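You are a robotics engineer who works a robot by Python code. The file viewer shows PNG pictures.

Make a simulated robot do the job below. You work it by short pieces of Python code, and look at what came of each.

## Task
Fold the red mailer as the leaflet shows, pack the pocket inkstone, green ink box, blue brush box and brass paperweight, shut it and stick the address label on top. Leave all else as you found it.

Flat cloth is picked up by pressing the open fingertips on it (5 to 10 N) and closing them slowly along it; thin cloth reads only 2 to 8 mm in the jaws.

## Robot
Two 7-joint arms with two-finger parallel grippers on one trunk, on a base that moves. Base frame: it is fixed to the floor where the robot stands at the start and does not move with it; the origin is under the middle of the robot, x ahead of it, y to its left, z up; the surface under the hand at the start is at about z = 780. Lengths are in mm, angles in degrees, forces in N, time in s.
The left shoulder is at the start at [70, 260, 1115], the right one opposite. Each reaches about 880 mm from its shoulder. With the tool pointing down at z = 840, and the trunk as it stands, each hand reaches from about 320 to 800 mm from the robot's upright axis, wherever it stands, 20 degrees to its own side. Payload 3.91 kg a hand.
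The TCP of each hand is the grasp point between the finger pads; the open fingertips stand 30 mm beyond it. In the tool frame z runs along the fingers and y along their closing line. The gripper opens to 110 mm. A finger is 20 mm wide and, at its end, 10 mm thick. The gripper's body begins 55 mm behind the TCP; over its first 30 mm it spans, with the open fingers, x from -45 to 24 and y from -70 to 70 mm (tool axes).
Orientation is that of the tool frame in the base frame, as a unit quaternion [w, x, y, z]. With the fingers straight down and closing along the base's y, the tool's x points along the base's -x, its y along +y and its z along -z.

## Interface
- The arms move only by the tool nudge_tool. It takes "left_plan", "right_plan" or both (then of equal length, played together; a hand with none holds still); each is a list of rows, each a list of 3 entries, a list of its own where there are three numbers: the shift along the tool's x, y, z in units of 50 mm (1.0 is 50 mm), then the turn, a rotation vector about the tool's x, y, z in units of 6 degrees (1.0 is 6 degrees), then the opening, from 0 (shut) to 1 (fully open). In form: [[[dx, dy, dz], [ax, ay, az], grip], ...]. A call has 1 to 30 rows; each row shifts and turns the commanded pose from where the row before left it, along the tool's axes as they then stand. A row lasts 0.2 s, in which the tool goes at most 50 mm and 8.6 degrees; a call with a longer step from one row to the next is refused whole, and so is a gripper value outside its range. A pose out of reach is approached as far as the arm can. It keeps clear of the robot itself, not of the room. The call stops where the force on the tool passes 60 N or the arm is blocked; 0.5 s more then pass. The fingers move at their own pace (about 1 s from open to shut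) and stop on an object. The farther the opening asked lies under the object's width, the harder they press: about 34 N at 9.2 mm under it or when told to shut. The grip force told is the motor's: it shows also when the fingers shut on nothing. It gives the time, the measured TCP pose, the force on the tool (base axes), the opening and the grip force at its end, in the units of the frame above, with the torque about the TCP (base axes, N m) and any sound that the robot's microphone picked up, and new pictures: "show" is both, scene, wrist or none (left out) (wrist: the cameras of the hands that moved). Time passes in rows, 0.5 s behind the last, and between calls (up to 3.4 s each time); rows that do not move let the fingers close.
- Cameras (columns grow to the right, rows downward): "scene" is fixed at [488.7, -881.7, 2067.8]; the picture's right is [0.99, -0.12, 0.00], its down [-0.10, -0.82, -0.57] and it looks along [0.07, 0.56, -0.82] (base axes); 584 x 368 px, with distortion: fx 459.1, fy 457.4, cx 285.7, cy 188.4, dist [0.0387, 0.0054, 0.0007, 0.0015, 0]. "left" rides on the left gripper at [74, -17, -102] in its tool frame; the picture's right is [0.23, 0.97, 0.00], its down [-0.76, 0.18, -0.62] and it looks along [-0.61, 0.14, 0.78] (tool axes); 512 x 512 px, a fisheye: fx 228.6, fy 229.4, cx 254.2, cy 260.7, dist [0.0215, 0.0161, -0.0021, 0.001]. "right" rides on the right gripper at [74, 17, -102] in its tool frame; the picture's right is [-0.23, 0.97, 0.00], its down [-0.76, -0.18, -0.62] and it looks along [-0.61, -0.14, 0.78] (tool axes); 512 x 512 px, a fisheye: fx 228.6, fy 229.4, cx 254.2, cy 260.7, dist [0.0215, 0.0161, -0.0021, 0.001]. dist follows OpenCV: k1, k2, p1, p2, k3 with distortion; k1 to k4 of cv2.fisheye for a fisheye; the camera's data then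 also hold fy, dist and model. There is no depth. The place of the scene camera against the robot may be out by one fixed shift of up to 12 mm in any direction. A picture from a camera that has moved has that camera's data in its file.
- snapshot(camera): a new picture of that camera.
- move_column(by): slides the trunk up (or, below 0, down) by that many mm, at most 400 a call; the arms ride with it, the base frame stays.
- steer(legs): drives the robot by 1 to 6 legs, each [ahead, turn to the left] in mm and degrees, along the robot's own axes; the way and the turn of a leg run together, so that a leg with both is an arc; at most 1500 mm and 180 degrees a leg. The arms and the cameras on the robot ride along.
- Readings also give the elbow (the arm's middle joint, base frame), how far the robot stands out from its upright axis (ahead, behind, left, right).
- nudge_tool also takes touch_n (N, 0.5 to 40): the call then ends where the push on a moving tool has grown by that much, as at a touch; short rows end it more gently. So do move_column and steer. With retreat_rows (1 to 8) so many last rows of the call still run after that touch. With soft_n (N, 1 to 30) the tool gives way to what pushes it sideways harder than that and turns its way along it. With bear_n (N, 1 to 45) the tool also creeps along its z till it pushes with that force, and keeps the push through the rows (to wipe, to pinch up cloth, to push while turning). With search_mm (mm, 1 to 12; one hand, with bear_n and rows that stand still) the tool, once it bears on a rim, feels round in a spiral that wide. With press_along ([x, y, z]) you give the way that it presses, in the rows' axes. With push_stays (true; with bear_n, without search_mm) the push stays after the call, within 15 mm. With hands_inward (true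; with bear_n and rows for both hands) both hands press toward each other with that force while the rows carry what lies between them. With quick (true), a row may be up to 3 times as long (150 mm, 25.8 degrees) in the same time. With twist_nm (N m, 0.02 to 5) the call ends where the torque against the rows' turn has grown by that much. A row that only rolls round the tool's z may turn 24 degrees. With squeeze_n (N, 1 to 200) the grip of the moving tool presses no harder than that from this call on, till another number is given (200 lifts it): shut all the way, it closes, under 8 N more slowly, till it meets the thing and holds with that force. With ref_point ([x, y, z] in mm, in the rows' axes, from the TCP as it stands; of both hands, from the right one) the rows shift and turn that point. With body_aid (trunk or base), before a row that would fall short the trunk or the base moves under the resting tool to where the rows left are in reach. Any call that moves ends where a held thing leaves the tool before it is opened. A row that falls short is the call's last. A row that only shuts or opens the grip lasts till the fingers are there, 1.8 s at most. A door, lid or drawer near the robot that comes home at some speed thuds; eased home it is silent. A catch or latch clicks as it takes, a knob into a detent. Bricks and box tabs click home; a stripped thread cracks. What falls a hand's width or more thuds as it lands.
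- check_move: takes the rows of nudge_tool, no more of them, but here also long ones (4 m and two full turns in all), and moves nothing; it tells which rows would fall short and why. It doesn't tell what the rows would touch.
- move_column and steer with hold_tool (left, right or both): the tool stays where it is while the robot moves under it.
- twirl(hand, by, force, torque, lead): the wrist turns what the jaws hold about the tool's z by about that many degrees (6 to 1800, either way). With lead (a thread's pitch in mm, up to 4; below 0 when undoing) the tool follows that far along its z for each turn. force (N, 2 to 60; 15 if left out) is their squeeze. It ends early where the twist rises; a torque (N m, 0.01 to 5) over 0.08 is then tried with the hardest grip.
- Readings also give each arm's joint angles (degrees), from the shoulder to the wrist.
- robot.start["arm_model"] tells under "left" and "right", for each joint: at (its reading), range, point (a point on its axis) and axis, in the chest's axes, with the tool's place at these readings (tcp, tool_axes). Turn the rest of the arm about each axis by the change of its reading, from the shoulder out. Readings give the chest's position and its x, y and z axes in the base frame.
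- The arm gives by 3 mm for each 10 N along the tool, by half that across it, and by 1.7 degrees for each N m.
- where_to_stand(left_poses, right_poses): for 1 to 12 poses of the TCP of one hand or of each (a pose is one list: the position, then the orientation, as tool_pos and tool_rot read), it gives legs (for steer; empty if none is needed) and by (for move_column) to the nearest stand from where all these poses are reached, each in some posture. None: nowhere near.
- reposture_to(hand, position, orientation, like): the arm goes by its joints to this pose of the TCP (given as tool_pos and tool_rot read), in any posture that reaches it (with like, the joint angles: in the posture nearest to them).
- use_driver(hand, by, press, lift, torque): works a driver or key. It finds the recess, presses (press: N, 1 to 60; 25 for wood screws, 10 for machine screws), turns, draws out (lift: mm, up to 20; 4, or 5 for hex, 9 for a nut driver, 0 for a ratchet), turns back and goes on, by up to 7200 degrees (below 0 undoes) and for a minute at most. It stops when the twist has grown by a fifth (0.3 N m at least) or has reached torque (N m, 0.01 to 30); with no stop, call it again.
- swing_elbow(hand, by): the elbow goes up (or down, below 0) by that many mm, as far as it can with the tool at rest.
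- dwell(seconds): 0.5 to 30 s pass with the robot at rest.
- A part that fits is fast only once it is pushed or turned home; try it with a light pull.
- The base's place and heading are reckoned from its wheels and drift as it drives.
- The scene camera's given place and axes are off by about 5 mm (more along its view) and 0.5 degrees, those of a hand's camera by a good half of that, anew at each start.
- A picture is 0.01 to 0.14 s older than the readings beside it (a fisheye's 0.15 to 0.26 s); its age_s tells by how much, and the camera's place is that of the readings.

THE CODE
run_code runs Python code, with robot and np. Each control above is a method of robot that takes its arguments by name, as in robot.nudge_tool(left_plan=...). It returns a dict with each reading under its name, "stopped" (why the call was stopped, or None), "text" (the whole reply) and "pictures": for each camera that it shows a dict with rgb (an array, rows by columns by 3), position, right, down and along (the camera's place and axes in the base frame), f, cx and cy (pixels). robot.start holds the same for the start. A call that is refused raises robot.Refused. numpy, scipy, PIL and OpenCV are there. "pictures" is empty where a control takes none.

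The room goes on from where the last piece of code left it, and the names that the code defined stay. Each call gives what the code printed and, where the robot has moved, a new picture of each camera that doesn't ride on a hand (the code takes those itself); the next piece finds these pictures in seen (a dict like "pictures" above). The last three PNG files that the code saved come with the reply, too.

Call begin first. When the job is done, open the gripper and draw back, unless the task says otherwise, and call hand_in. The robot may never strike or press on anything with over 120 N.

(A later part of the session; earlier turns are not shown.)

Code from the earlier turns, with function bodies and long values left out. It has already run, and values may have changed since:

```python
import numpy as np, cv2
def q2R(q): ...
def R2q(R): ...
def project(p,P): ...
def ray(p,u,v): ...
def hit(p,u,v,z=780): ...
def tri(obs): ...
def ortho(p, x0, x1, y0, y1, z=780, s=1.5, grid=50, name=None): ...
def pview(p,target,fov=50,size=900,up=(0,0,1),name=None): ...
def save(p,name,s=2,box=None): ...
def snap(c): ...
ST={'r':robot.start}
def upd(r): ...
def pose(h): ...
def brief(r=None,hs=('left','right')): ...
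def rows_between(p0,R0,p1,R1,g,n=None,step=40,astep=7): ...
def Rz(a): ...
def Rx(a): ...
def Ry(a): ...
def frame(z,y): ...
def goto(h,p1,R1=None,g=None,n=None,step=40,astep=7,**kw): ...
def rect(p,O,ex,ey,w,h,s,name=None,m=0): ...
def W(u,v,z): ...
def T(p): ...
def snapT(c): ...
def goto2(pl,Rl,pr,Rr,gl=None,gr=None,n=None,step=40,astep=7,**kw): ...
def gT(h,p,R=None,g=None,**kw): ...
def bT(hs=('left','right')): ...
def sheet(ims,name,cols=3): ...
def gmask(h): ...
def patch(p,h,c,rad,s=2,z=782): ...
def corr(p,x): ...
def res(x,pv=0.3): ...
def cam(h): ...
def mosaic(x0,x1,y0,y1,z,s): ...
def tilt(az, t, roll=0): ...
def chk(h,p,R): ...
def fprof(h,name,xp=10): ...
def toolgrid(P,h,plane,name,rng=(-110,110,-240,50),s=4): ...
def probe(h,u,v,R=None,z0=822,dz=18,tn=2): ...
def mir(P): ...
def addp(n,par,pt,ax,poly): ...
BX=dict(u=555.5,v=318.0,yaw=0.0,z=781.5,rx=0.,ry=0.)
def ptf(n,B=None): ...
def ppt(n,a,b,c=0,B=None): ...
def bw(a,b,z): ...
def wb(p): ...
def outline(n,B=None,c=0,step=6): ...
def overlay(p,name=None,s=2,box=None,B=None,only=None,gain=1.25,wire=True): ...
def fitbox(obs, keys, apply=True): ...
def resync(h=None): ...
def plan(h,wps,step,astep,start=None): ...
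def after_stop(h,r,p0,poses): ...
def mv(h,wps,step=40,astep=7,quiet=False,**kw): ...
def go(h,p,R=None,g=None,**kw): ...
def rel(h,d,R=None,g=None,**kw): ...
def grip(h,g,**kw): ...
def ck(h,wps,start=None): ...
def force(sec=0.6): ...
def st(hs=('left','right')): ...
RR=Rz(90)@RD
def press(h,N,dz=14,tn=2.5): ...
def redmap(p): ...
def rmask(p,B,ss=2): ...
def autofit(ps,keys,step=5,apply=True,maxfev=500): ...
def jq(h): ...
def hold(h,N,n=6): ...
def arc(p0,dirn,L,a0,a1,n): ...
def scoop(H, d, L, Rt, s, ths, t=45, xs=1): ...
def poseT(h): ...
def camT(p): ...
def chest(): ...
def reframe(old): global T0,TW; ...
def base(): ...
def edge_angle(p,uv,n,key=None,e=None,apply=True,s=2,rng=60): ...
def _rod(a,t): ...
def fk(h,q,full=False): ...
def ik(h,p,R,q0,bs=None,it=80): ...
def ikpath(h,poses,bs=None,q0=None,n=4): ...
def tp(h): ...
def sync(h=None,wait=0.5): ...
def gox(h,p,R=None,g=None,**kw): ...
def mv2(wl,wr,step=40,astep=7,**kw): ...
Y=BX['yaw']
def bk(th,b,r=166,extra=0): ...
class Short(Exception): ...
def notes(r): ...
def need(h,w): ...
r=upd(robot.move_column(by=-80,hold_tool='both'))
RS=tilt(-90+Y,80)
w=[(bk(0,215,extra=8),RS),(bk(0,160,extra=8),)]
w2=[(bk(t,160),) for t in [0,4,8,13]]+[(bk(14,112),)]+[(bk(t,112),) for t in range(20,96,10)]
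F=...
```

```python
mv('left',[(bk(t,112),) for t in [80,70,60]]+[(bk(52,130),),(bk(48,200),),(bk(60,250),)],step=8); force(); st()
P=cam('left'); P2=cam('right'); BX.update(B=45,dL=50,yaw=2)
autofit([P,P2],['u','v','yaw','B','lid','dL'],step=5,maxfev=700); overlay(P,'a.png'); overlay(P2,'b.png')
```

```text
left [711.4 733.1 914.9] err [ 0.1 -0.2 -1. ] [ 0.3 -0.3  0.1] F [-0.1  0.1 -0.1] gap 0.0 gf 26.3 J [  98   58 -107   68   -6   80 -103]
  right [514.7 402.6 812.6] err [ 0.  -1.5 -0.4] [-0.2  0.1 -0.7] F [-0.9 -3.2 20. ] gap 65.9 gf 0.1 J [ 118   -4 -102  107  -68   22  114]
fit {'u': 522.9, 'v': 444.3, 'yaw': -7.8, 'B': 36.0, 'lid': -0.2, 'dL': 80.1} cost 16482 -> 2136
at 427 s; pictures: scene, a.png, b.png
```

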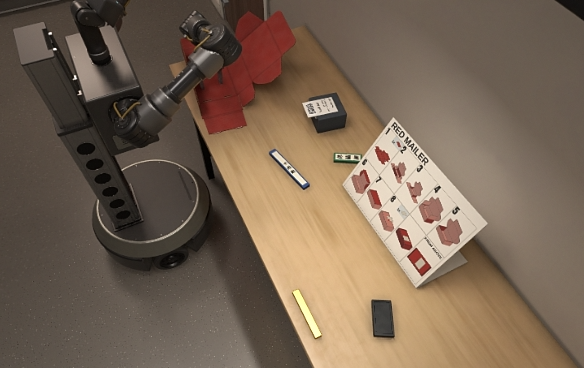

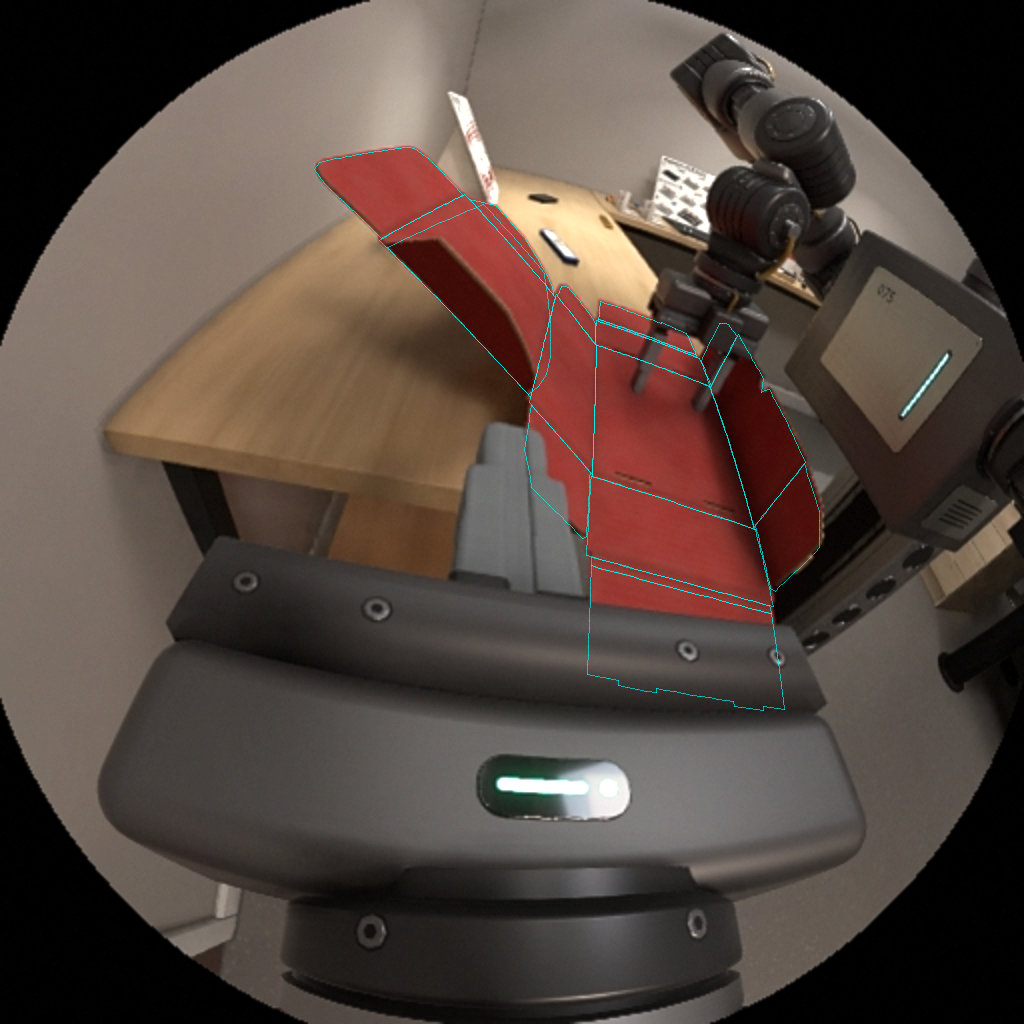

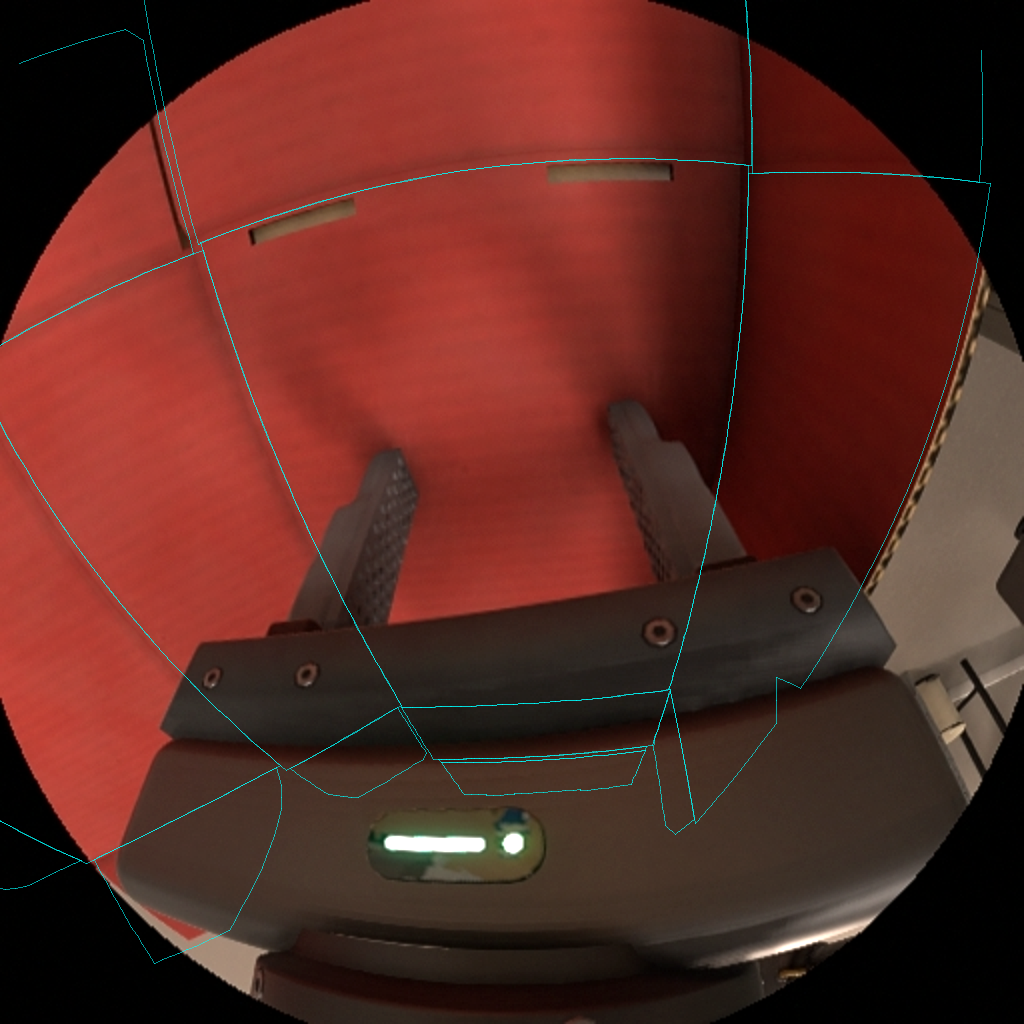

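```python
Y=BX['yaw']
rel('right',[0,0,125],step=20); sync('right')
w=[(bw(0,-255,930),Rz(Y)@RR,1.0),(bw(0,-255,820),)]; need('right',w); mv('right',w,step=25); press('right',4); hold('right',30); force(); print(ST['r']['right_moment'])
RS=tilt(-90+Y,82)
w=[(bk(36,200,extra=14),RS),(bk(36,58,extra=14),)]+[(bk(t,58),) for t in range(40,131,15)]
print(ck('left',w))
P=cam('left'); autofit([P],['u','v','yaw','B','dL'],step=2); overlay(P,'a.png'); st()
```

```text
sync right [ 0.8  0.6 -5.1]
  right [486.9 191.4 812.6] err [-1.2 -0.3  0.1] [-0.2  0.   0.1] F [1.2 1.  3.9] gap 109.6 gf 0.1 J [ 123   28 -109  137  -66   18  116]
[-0.11, 0.25, 0.04]
every row is in reach
fit {'u': 523.2, 'v': 440.8, 'yaw': -7.7, 'B': 36.1, 'dL': 82.3} cost 342 -> 296
  left [712.2 733.1 913.3] err [ 1.  -0.2 -2.6] [ 0.2 -0.3  0. ] F [0.2 0.  0.3] gap 0.0 gf 26.5 J [  98   58 -107   68   -6   80 -103]
  right [486.8 191.3 812.3] err [0. 0. 0.] [0. 0. 0.] F [ 2.1 -2.9 29.7] gap 109.6 gf 0.1 J [ 123   28 -109  137  -67   18  115]
at 440 s; pictures: scene, a.png
```

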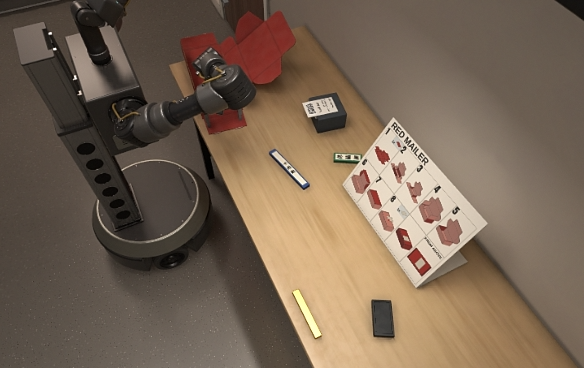

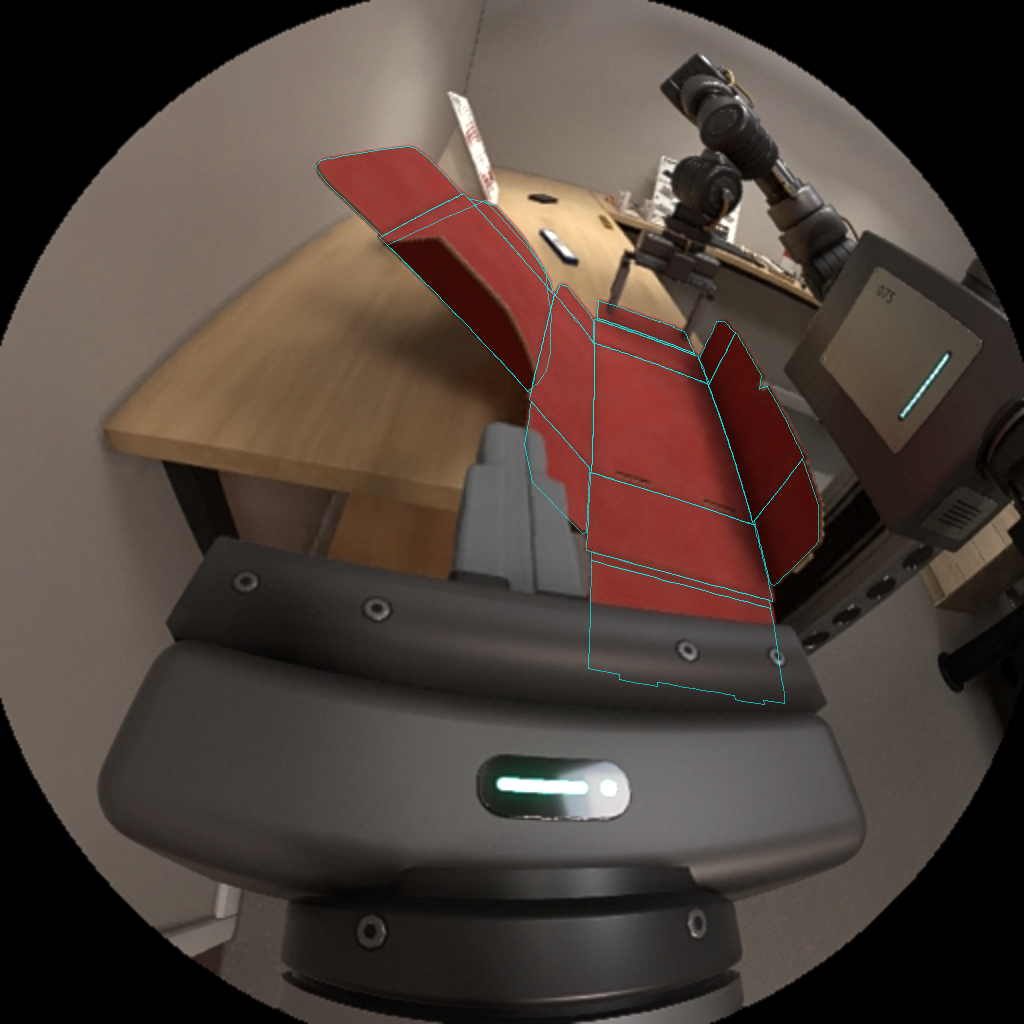

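```python
gox('left',bk(36,200,extra=14),RS,step=20); go('left',bk(36,58,extra=14),step=12)
mv('left',[(bk(t,58),) for t in np.arange(36,91,4)],step=12); F=force(); print(np.round(F['left'],1),np.round(F['right'],1))
BX['B']=88; overlay(cam('left'),'a.png')
mv('left',[(bk(t,58),) for t in np.arange(92,123,3)],step=12); F=force(); print(np.round(F['left'],1),np.round(F['right'],1))
BX['B']=118; overlay(cam('left'),'b.png')
mv('left',[(bk(t,58),) for t in np.arange(118,65,-4)],step=12); mv('left',[(bk(66,200),),(bk(70,240),)],step=20); force()
BX.update(B=82,lid=3); P=cam('left'); autofit([P,cam('right')],['u','v','yaw','B','lid','dL'],step=4); overlay(P,'c.png'); st()
```

```text
sync left [ 0.7  2.1 -3.2]
[ 1.3 -0.6 -0.8] [ 1.6 -2.5 28.7]
[1.7 0.8 0.1] [ 1.5 -2.2 28.7]
fit {'u': 524.9, 'v': 442.1, 'yaw': -8.0, 'B': 77.3, 'lid': 2.4, 'dL': 85.8} cost 2412 -> 719
  left [710.6 687.8 931. ] err [ 0.1 -0.2 -0.3] [-0.1  0.3  0.3] F [ 0.   0.1 -0.3] gap 0.0 gf 26.3 J [  96   53 -102   68   -9   83 -103]
  right [486.7 191.4 812.3] err [-0.1  0.1  0. ] [-0.   0.   0.1] F [ 1.4 -2.4 28.4] gap 109.6 gf 0.1 J [ 123   28 -109  137  -67   18  115]
at 463 s; pictures: scene, a.png, b.png, c.png
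```

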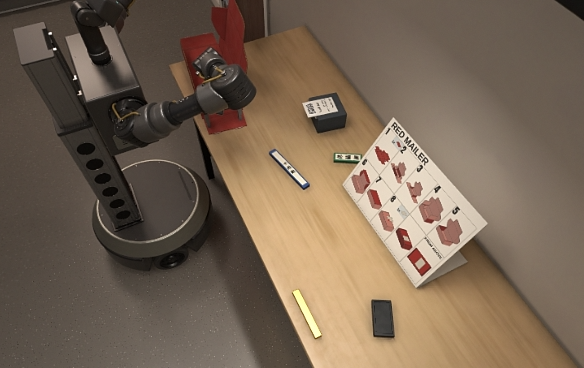

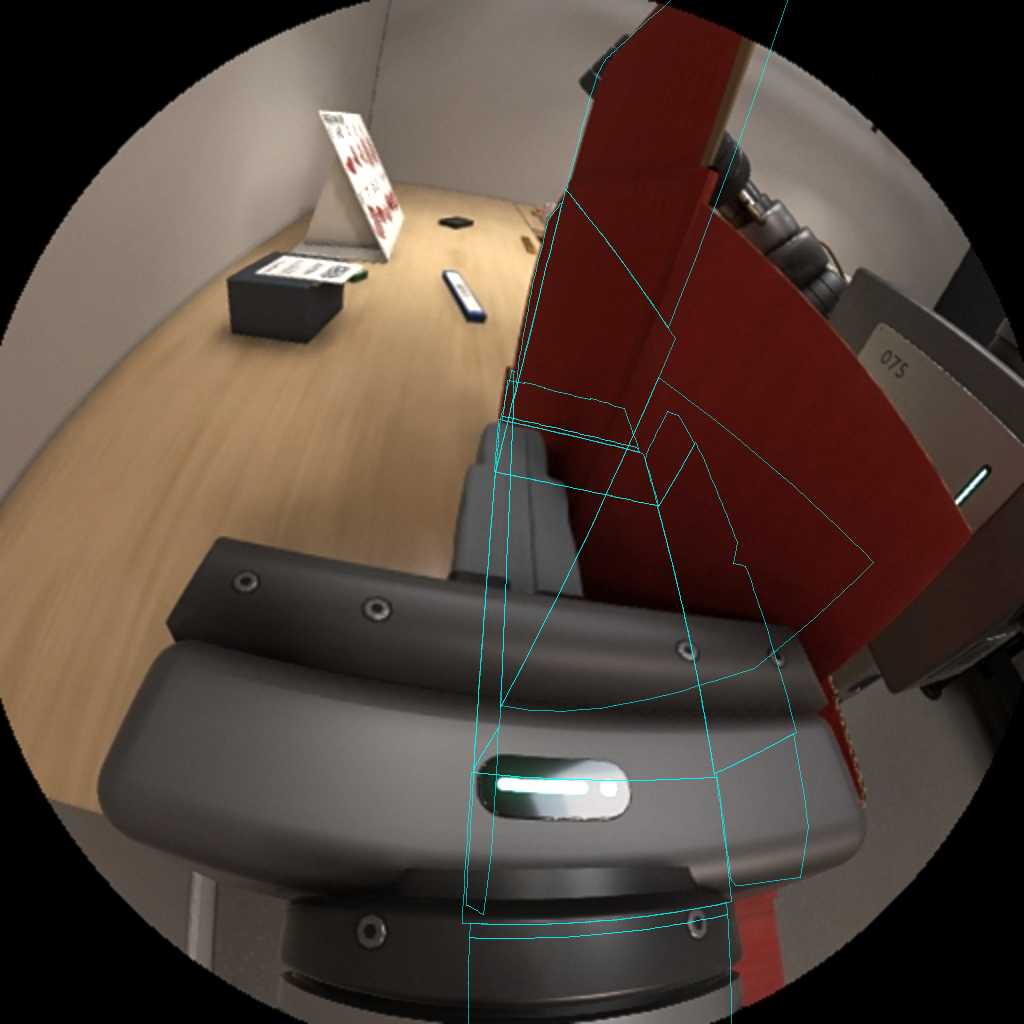

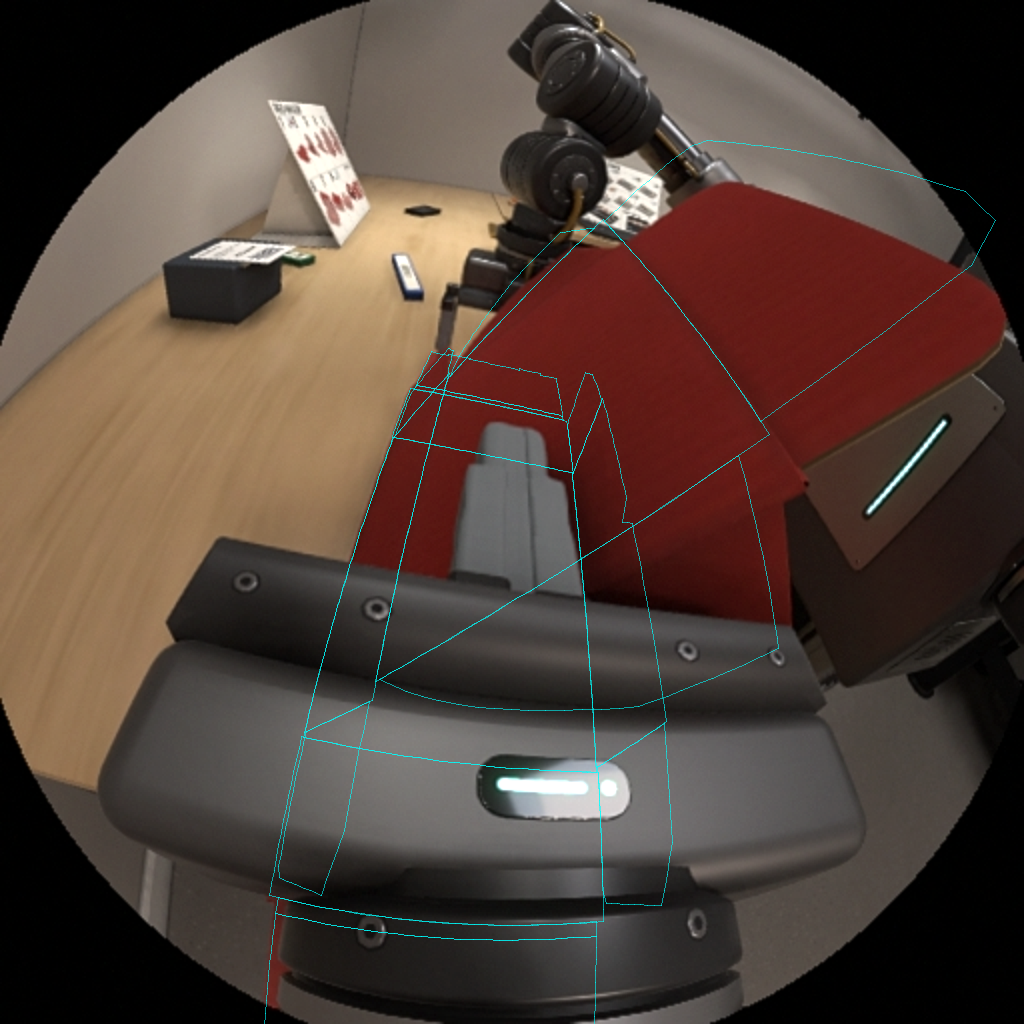

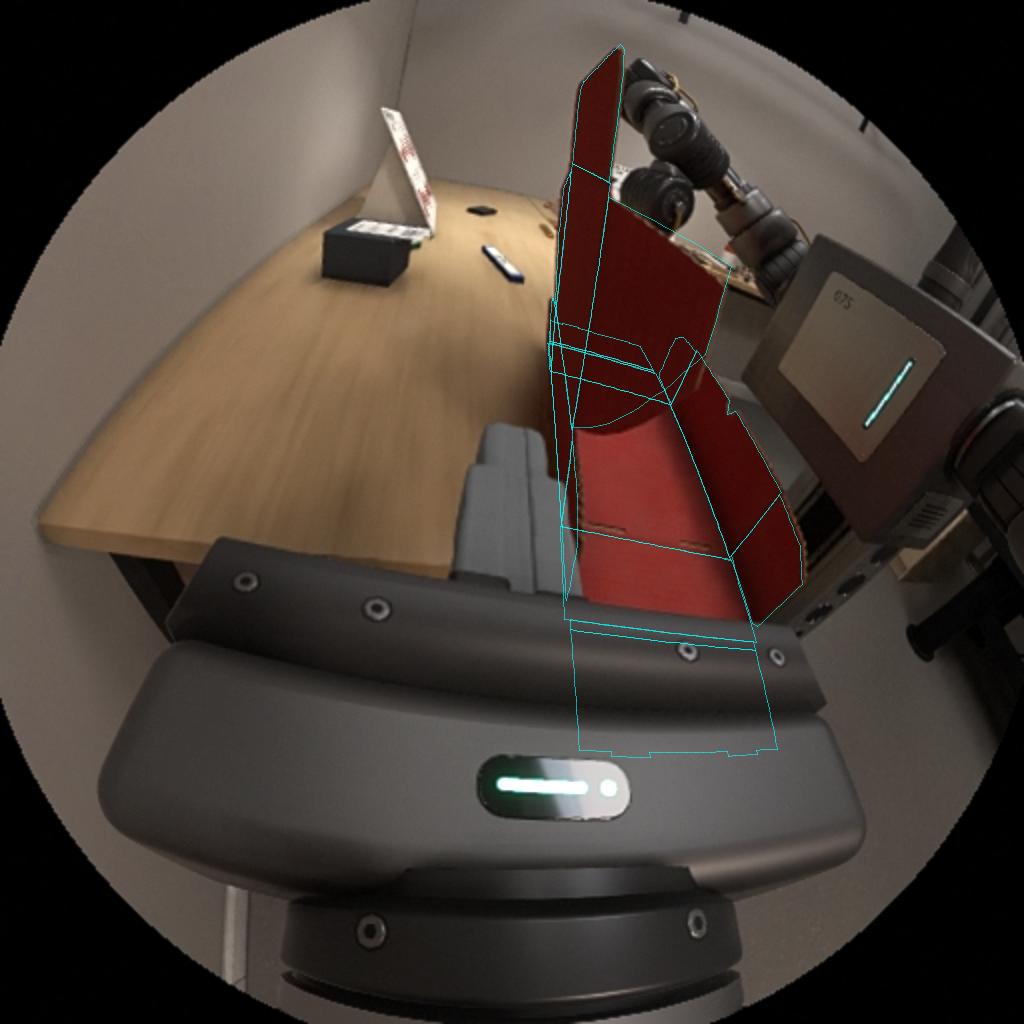

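```python
Y=BX['yaw']
def bend_back(tmax,t0):
    mv('left',[(bk(t0-6,200),),(bk(t0-6,58),)],step=15)
    mv('left',[(bk(t,58),) for t in np.linspace(t0,tmax,16)],step=12); F=force(); print(np.round(F['left'],1),np.round(F['right'],1))
    mv('left',[(bk(t,58),) for t in np.arange(tmax-4,74,-4)],step=12); mv('left',[(bk(74,200),),(bk(90,290,r=110),)],step=20); force()
bend_back(131,78)
BX.update(B=88,lid=1); P=cam('left'); autofit([P,cam('right')],['u','v','yaw','B','lid','dL'],step=3); overlay(P,'c.png'); st()
```

```text
[0.9 1.4 0.8] [ 2.2 -3.  28.7]
fit {'u': 523.5, 'v': 442.1, 'yaw': -7.6, 'B': 90.7, 'lid': 2.1, 'dL': 85.2} cost 1675 -> 687
  left [663.6 745.1 891.3] err [ 0.7 -0.8 -0.2] [0.  0.3 0.4] F [ 0.3  0.2 -0. ] gap 0.0 gf 26.4 J [  96   61 -108   72  -11   86 -111]
  right [486.6 191.4 812.2] err [-0.2  0.2 -0.1] [-0.   0.   0.1] F [ 1.9 -3.  30.8] gap 109.5 gf 0.1 J [ 122   28 -110  137  -66   17  115]
at 478 s; pictures: scene, c.png
```

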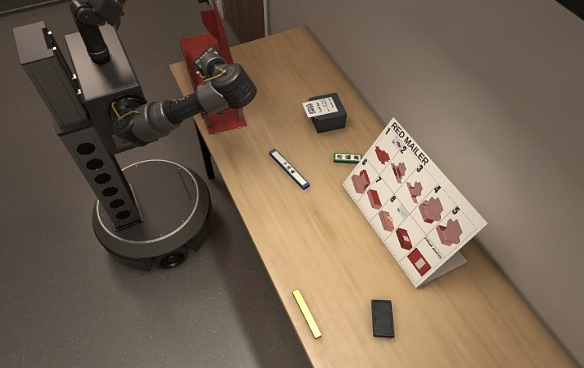

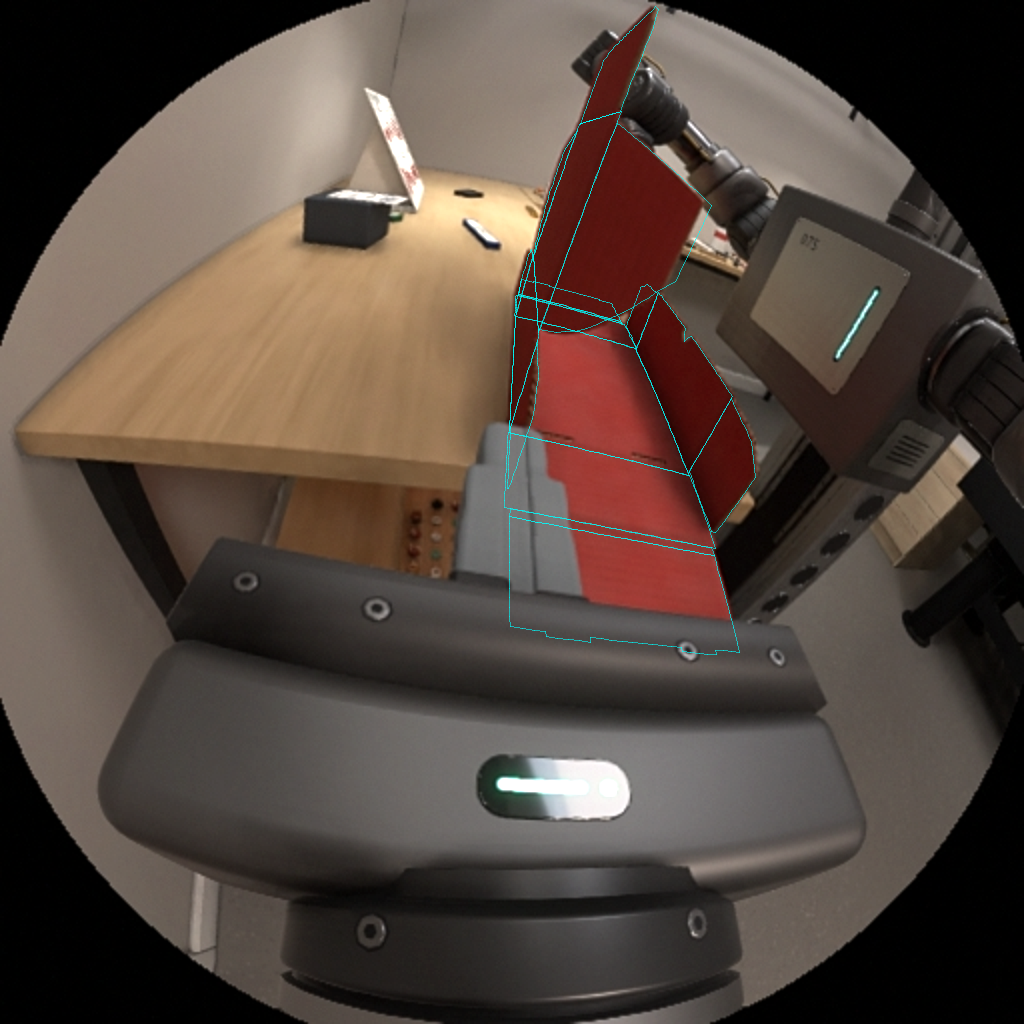

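```python
def ppose(n,a,b,zt,ysign,B=None,**ang):
    # tool pose tied to panel n: TCP at (a,b), tool z along zt (panel axes), tool y along ysign*normal
    B=dict(B or BX); B.update(ang); R,t=ptf(n,B)
    return R@np.array([a,b,0.])+t, R@frame(zt,[0,0,ysign])
for t in [80,60,45]:
    zt=[-np.cos(np.radians(t)),-np.sin(np.radians(t)),0]
    for ys in [1,-1]:
        p,R=ppose('dL',258,172,zt,ys)
        if R[2,0]<0: continue
        print(t,ys)
        ikpath('left',[ppose('dL',258,172,zt,ys,dL=d) for d in [0,45,85,45,0,-40]]+[ppose('dL',258,172,zt,ys,dL=0,lid=-50)])
```

```text
80 1
   [619 603 960] err 0 margin 43 [  96   62  -91  101  -17   58 -103] elbow [383 956 997]
   [576 592 958] err 0 margin 4 [ 89  78 -83 140 -13  -9 -87] elbow [290 999 979]
   [555 558 958] err 198 margin 0 [  94   52 -100  144   16  -97 -100] elbow [437 914 991]
   [576 592 958] err 0 margin 4 [101  78 -98 140  -9  -9 -87] elbow [289 999 995]
   [619 603 960] err 0 margin 43 [  96   62  -92  101  -16   58 -102] elbow [382 956 999]
   [654 585 962] err 0 margin 7 [ 101   35 -110   64    3  108 -101] elbow [ 503  826 1031]
   [697 592 926] err 0 margin 39 [ 91  46 -90  73 -29  76 -68] elbow [465 884 981]
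60 1
   [619 603 960] err 0 margin 43 [ 113   57 -101  101  -38   53 -112] elbow [ 392  938 1064]
   [576 592 958] err 0 margin 6 [113  70 -90 138 -40  -2 -67] elbow [ 325  981 1040]
   [555 558 958] err 163 margin 0 [ 154   18 -131  144  -60  -43   30] elbow [ 357  731 1299]
   [576 592 958] err 0 margin 6 [117  70 -95 138 -38  -2 -67] elbow [ 322  981 1047]
   [619 603 960] err 0 margin 43 [ 112   58  -99  101  -41   53 -112] elbow [ 394  938 1059]
   [654 585 962] err 0 margin 11 [ 119   30 -136   70    9   99 -110] elbow [ 486  804 1124]
   [697 592 926] err 0 margin 20 [ 106   34 -120   62  -12   95  -63] elbow [ 498  826 1052]
45 1
   [619 603 960] err 0 margin 34 [ 124   51 -108  101  -50   49 -115] elbow [ 400  912 1114]
   [576 592 958] err 0 margin 10 [127  61 -98 134 -52   7 -59] elbow [ 350  952 1100]
   [555 558 958] err 51 margin 0 [ 150   29 -118  144  -60  -16   14] elbow [ 364  796 1268]
   [576 592 958] err 0 margin 10 [127  61 -99 134 -51   7 -59] elbow [ 349  952 1101]
   [619 603 960] err 0 margin 34 [ 124   51 -108  101  -50   49 -115] elbow [ 401  912 1113]
   [654 585 962] err 0 margin 1 [ 131   21 -146   74  -29   90 -149] elbow [ 467  753 1194]
   [697 592 926] err 0 margin 8 [ 106   27 -128   53   13  107  -43] elbow [ 518  785 1057]
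at 478 s; pictures: none, as the robot has not moved
```

```python
for t in [30,15,0]:
    zt=[-np.cos(np.radians(t)),-np.sin(np.radians(t)),0]
    for ys in [1,-1]:
        p,R=ppose('dL',272,172,zt,ys); print(t,ys,'x',np.round(R[:,0],2))
        ikpath('left',[ppose('dL',272,172,zt,ys,dL=d) for d in [0,45,85,45,0,-40]]+[ppose('dL',272,172,zt,ys,dL=0,lid=-20)])
```

```text
30 1 x [ 0.82 -0.18  0.54]
   [618 603 974] err 0 margin 26 [ 134   43 -116  100  -58   48 -116] elbow [ 402  872 1174]
   [576 592 972] err 0 margin 18 [ 138   50 -107  126  -59   20  -56] elbow [ 364  907 1168]
   [555 559 972] err 0 margin 7 [ 148   32 -112  137  -63    8    2] elbow [ 367  813 1256]
   [576 592 972] err 0 margin 18 [ 138   50 -107  126  -59   20  -56] elbow [ 364  907 1168]
   [618 603 974] err 0 margin 26 [ 134   43 -116  100  -58   48 -116] elbow [ 402  872 1174]
   [653 585 976] err 0 margin 1 [ 137   17 -146   78  -45   79 -160] elbow [ 446  728 1231]
   [660 597 968] err 0 margin 7 [ 132   21 -140   72  -58   81 -127] elbow [ 463  751 1201]
30 -1 x [-0.82  0.18 -0.54]
   [618 603 974] err 0 margin 26 [ 134   43 -116  100  -58   48   63] elbow [ 402  872 1174]
   [576 592 972] err 0 margin 18 [ 138   50 -106  126  -59   20  124] elbow [ 365  907 1168]
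   [555 559 972] err 51 margin 0 [ 152   31 -118  137  -58    8  172] elbow [ 353  806 1269]
   [576 592 972] err 0 margin 18 [ 138   50 -107  126  -59   20  124] elbow [ 365  907 1168]
   [618 603 974] err 0 margin 26 [ 134   43 -116  100  -58   48   63] elbow [ 402  872 1174]
   [653 585 976] err 0 margin 7 [ 134   16 -140   74  -63   78    5] elbow [ 458  723 1219]
   [660 597 968] err 0 margin 8 [ 132   21 -139   72  -59   81   52] elbow [ 464  750 1200]
15 1 x [ 0.93 -0.21  0.31]
   [618 603 974] err 0 margin 21 [ 140   33 -123  101  -63   45 -117] elbow [ 404  822 1220]
   [576 592 972] err 0 margin 21 [ 143   39 -115  119  -63   30  -58] elbow [ 377  849 1221]
   [555 559 972] err 0 margin 18 [ 147   29 -114  126  -63   25   -6] elbow [ 377  797 1259]
   [576 592 972] err 0 margin 21 [ 143   39 -115  119  -63   30  -58] elbow [ 377  849 1221]
   [618 603 974] err 0 margin 21 [ 140   33 -123  101  -63   45 -117] elbow [ 404  822 1220]
   [653 585 976] err 0 margin 7 [ 141   17 -140   84  -56   63 -163] elbow [ 431  724 1248]
   [660 597 968] err 54 margin 0 [ 135    8 -147   70  -64   83 -139] elbow [ 464  671 1226]
15 -1 x [-0.93  0.21 -0.31]
   [618 603 974] err 0 margin 21 [ 140   33 -122  101  -63   45   63] elbow [ 404  822 1220]
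   [576 592 972] err 0 margin 21 [ 143   39 -115  119  -63   30  122] elbow [ 377  849 1221]
   [555 559 972] err 8 margin 0 [ 145   30 -111  126  -66   25  172] elbow [ 385  801 1250]
   [576 592 972] err 0 margin 21 [ 143   39 -115  119  -63   30  122] elbow [ 377  849 1221]
   [618 603 974] err 0 margin 21 [ 140   33 -122  101  -63   45   63] elbow [ 404  822 1220]
   [653 585 976] err 0 margin 14 [ 138   18 -133   82  -67   60   11] elbow [ 441  731 1235]
   [660 597 968] err 53 margin 0 [ 135    8 -147   69  -65   83   40] elbow [ 465  670 1225]
0 1 x [ 0.98 -0.22  0.05]
   [618 603 974] err 0 margin 17 [ 144   23 -128  101  -67   43 -117] elbow [ 405  762 1255]
   [576 592 972] err 0 margin 18 [ 146   26 -124  111  -66   41  -63] elbow [ 389  777 1261]
   [555 559 972] err 0 margin 20 [ 146   24 -120  115  -64   41  -15] elbow [ 390  763 1266]
   [576 592 972] err 0 margin 18 [ 146   26 -124  111  -66   41  -63] elbow [ 389  777 1261]
   [618 603 974] err 0 margin 17 [ 144   23 -128  101  -67   43 -117] elbow [ 405  762 1255]
   [653 585 976] err 0 margin 13 [ 143   17 -134   92  -63   46 -159] elbow [ 419  722 1259]
   [660 597 968] err 157 margin 0 [ 137   -3 -147   70  -71   82 -149] elbow [ 454  597 1236]
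0 -1 x [-0.98  0.22 -0.05]
   [618 603 974] err 0 margin 17 [ 144   23 -128  101  -67   43   63] elbow [ 405  762 1255]
   [576 592 972] err 0 margin 18 [ 146   26 -124  111  -66   41  117] elbow [ 389  778 1260]
   [555 559 972] err 0 margin 8 [ 144   25 -117  114  -67   41  164] elbow [ 397  768 1259]
   [576 592 972] err 0 margin 18 [ 146   26 -124  111  -66   41  117] elbow [ 389  778 1260]
   [618 603 974] err 0 margin 17 [ 144   23 -128  101  -67   43   63] elbow [ 405  762 1255]
   [653 585 976] err 0 margin 17 [ 141   18 -130   91  -67   45   19] elbow [ 426  727 1251]
   [660 597 968] err 156 margin 0 [ 137   -3 -147   69  -71   83   31] elbow [ 455  597 1235]
at 478 s; pictures: none, as the robot has not moved
```

```python
t=35; zt=[-np.cos(np.radians(t)),-np.sin(np.radians(t)),0]
pg,Rg=ppose('dL',270,172,zt,1)
p0_,R0_=ppose('dL',270,172,zt,1,dL=10)
w=[(bw(70,290,1010),R0_,0.5),(pg-Rg[:,2]*75+[0,60,0],ppose('dL',270,172,zt,1,dL=50)[1]),(pg-Rg[:,2]*75,Rg)]
print(ck('left',w+[(pg,)]+[ppose('dL',270,172,zt,1,dL=d) for d in [60,40,20,0,-20,-40]]))
```

```text
every row is in reach
at 478 s; pictures: scene
```

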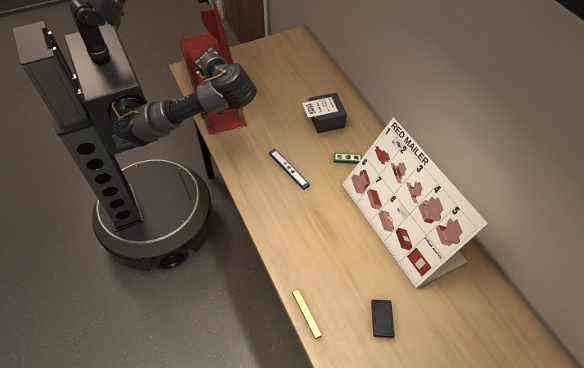

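```python
mv('left',w,step=30); sync('left')
P=cam('left'); autofit([P,cam('right')],['u','v','yaw','B','lid','dL'],step=3); overlay(P,'a.png'); st()
```

```text
sync left [ 1.6 -2.1  2.8]
fit {'u': 523.6, 'v': 442.0, 'yaw': -7.6, 'B': 90.8, 'lid': 2.8, 'dL': 86.2} cost 2754 -> 2129
  left [ 512.1  566.5 1032.1] err [0.8 0.6 0.5] [0.  0.  0.2] F [-0.4 -0.1 -0.4] gap 54.9 gf 0.0 J [ 156   37 -102  141  -69   17    7]
  right [486.5 191.5 812.2] err [-0.3  0.2 -0.1] [-0.   0.   0.1] F [ 2.8 -3.  31. ] gap 109.5 gf 0.2 J [ 122   28 -110  137  -66   17  115]
at 483 s; pictures: scene, a.png
```

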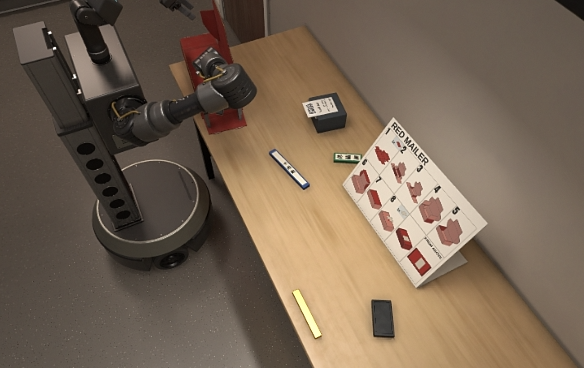

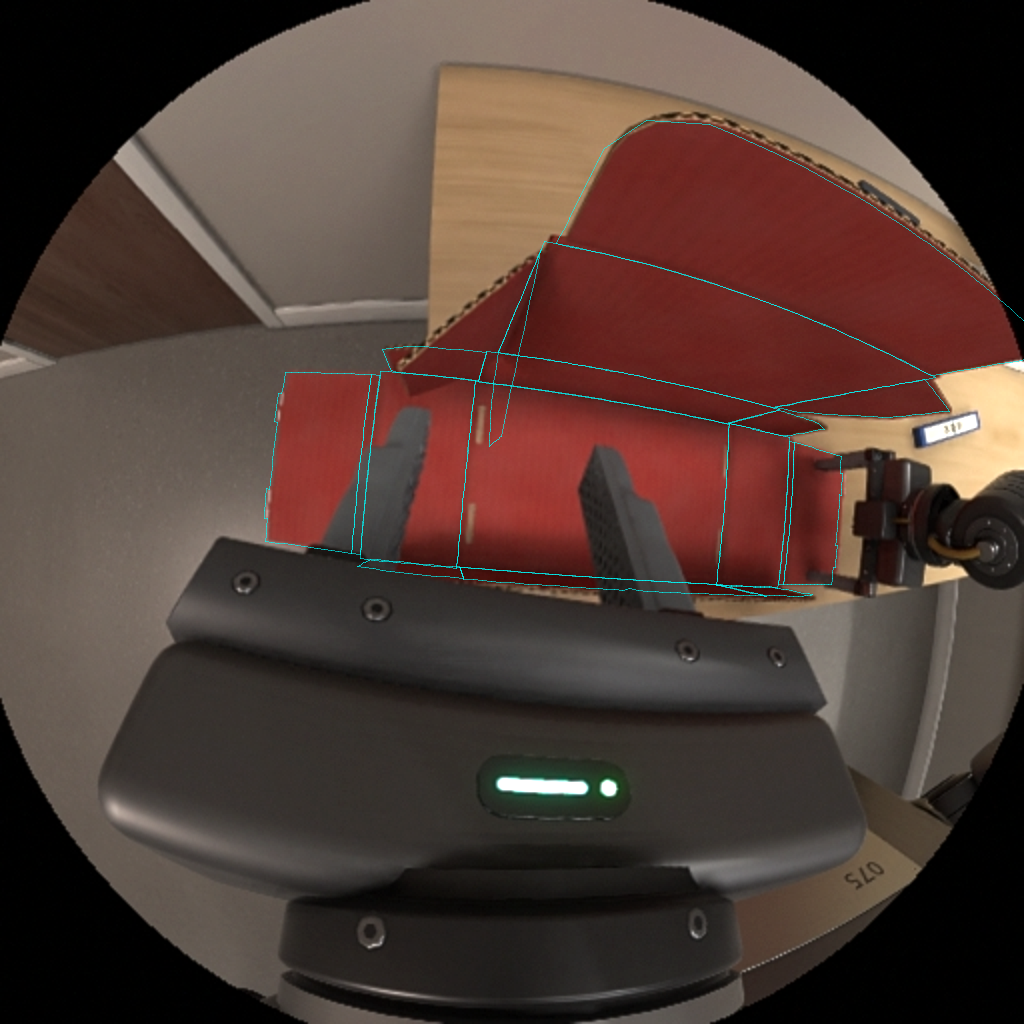

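```python
def px(u,v,s=2): return (u/s-0.5,v/s-0.5)
fitbox([(P,px(399,368),'dL',284,186),(P,px(410,393),'dL',229,186)],['dL'])
pg,Rg=ppose('dL',268,172,zt,1)
mv('left',[(pg-Rg[:,2]*70,Rg),(pg,)],step=12); overlay(cam('left'),'a.png')
grip('left',0,squeeze_n=30); force(); st()
```

```text
{'dL': 44.2} res [-3.   2.2 -2.3  2. ]
  left [573.5 591.9 965.9] err [-1.5 -0.3 -1.8] [-0.   0.1  0.5] F [0.2 3.6 1.6] gap 2.3 gf 33.7 J [ 136   54 -106  130  -55   15  -57]
  right [486.6 191.6 812.2] err [-0.2  0.3 -0.1] [-0.1  0.1  0.1] F [ 2.8 -3.9 31.5] gap 109.5 gf 0.0 J [ 122   27 -110  137  -67   17  115]
at 489 s; pictures: scene, a.png
```

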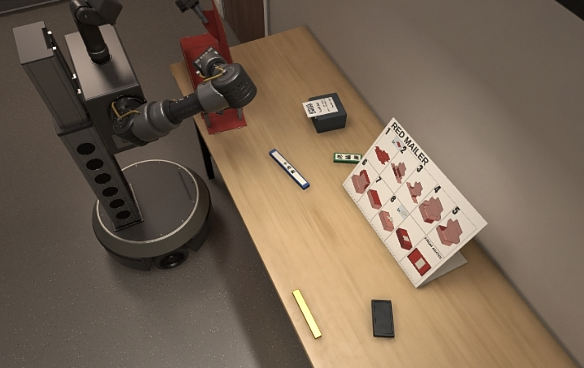

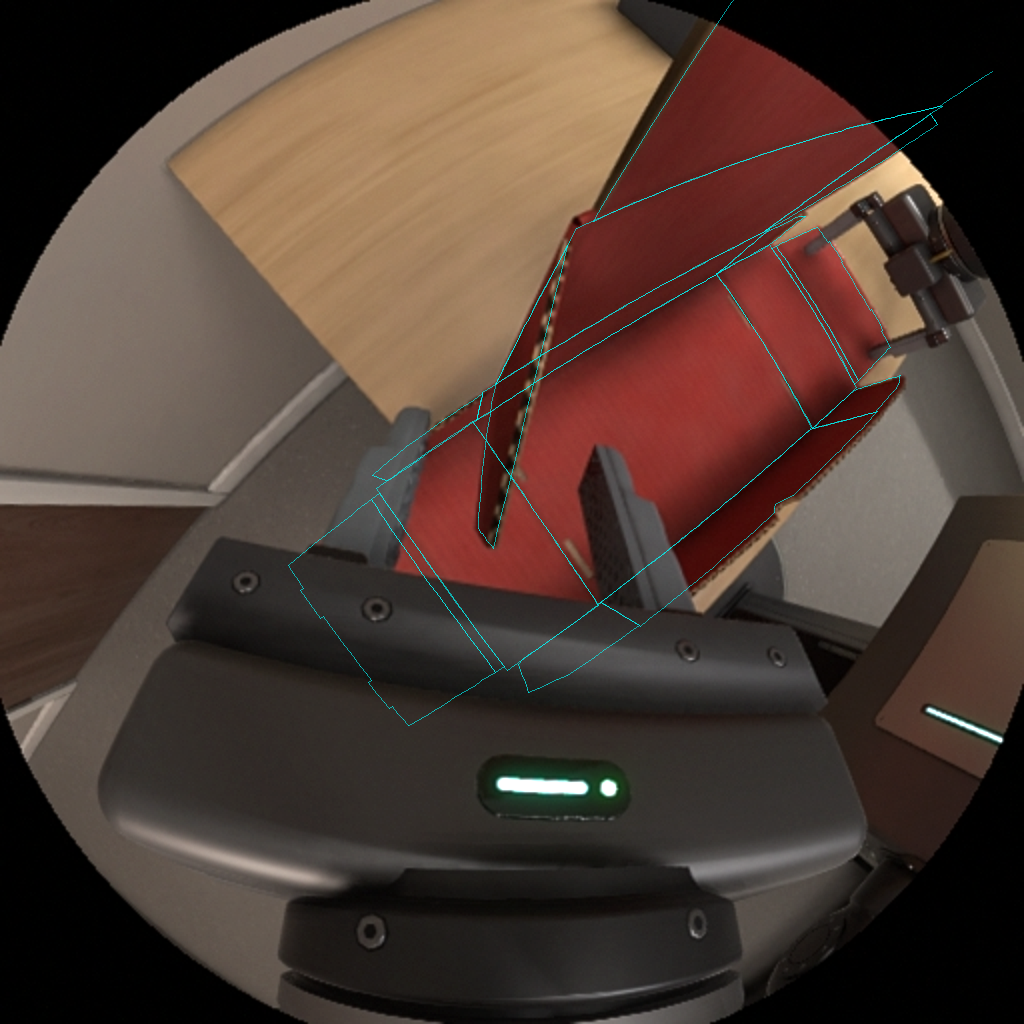

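```python
w=[ppose('dL',268,172,zt,1,dL=d) for d in np.arange(40,-41,-5)]; need('left',w[::3]+w[-1:])
mv('left',w); F=force(); print(np.round(F['left'],1),ST['r']['left_moment']); st()
BX['dL']=-40; overlay(cam('left'),'a.png')
mv('left',[ppose('dL',268,172,zt,1,dL=d) for d in np.arange(-35,-4,5)]); F=force(); print(np.round(F['left'],1),ST['r']['left_moment'])
grip('left',0.5); force(1); BX['dL']=-5; P=cam('left'); overlay(P,'b.png')
```

```text
[-0.3  2.3  1.3] [-0.2, 0.06, 0.0]
  left [652.3 585.3 970.6] err [ 0.7  0.5 -2. ] [-0.3  0.3  0.3] F [-0.3  2.3  1.3] gap 2.3 gf 33.9 J [ 134   18 -143   75  -52   82 -167]
  right [486.6 191.6 812.2] err [-0.2  0.3 -0.1] [-0.1  0.1  0.1] F [ 2.1 -3.4 31. ] gap 109.5 gf 0.0 J [ 122   27 -110  137  -66   17  115]
[0.8 5.1 1.8] [0.27, 0.0, 0.01]
at 499 s; pictures: scene, a.png, b.png
```

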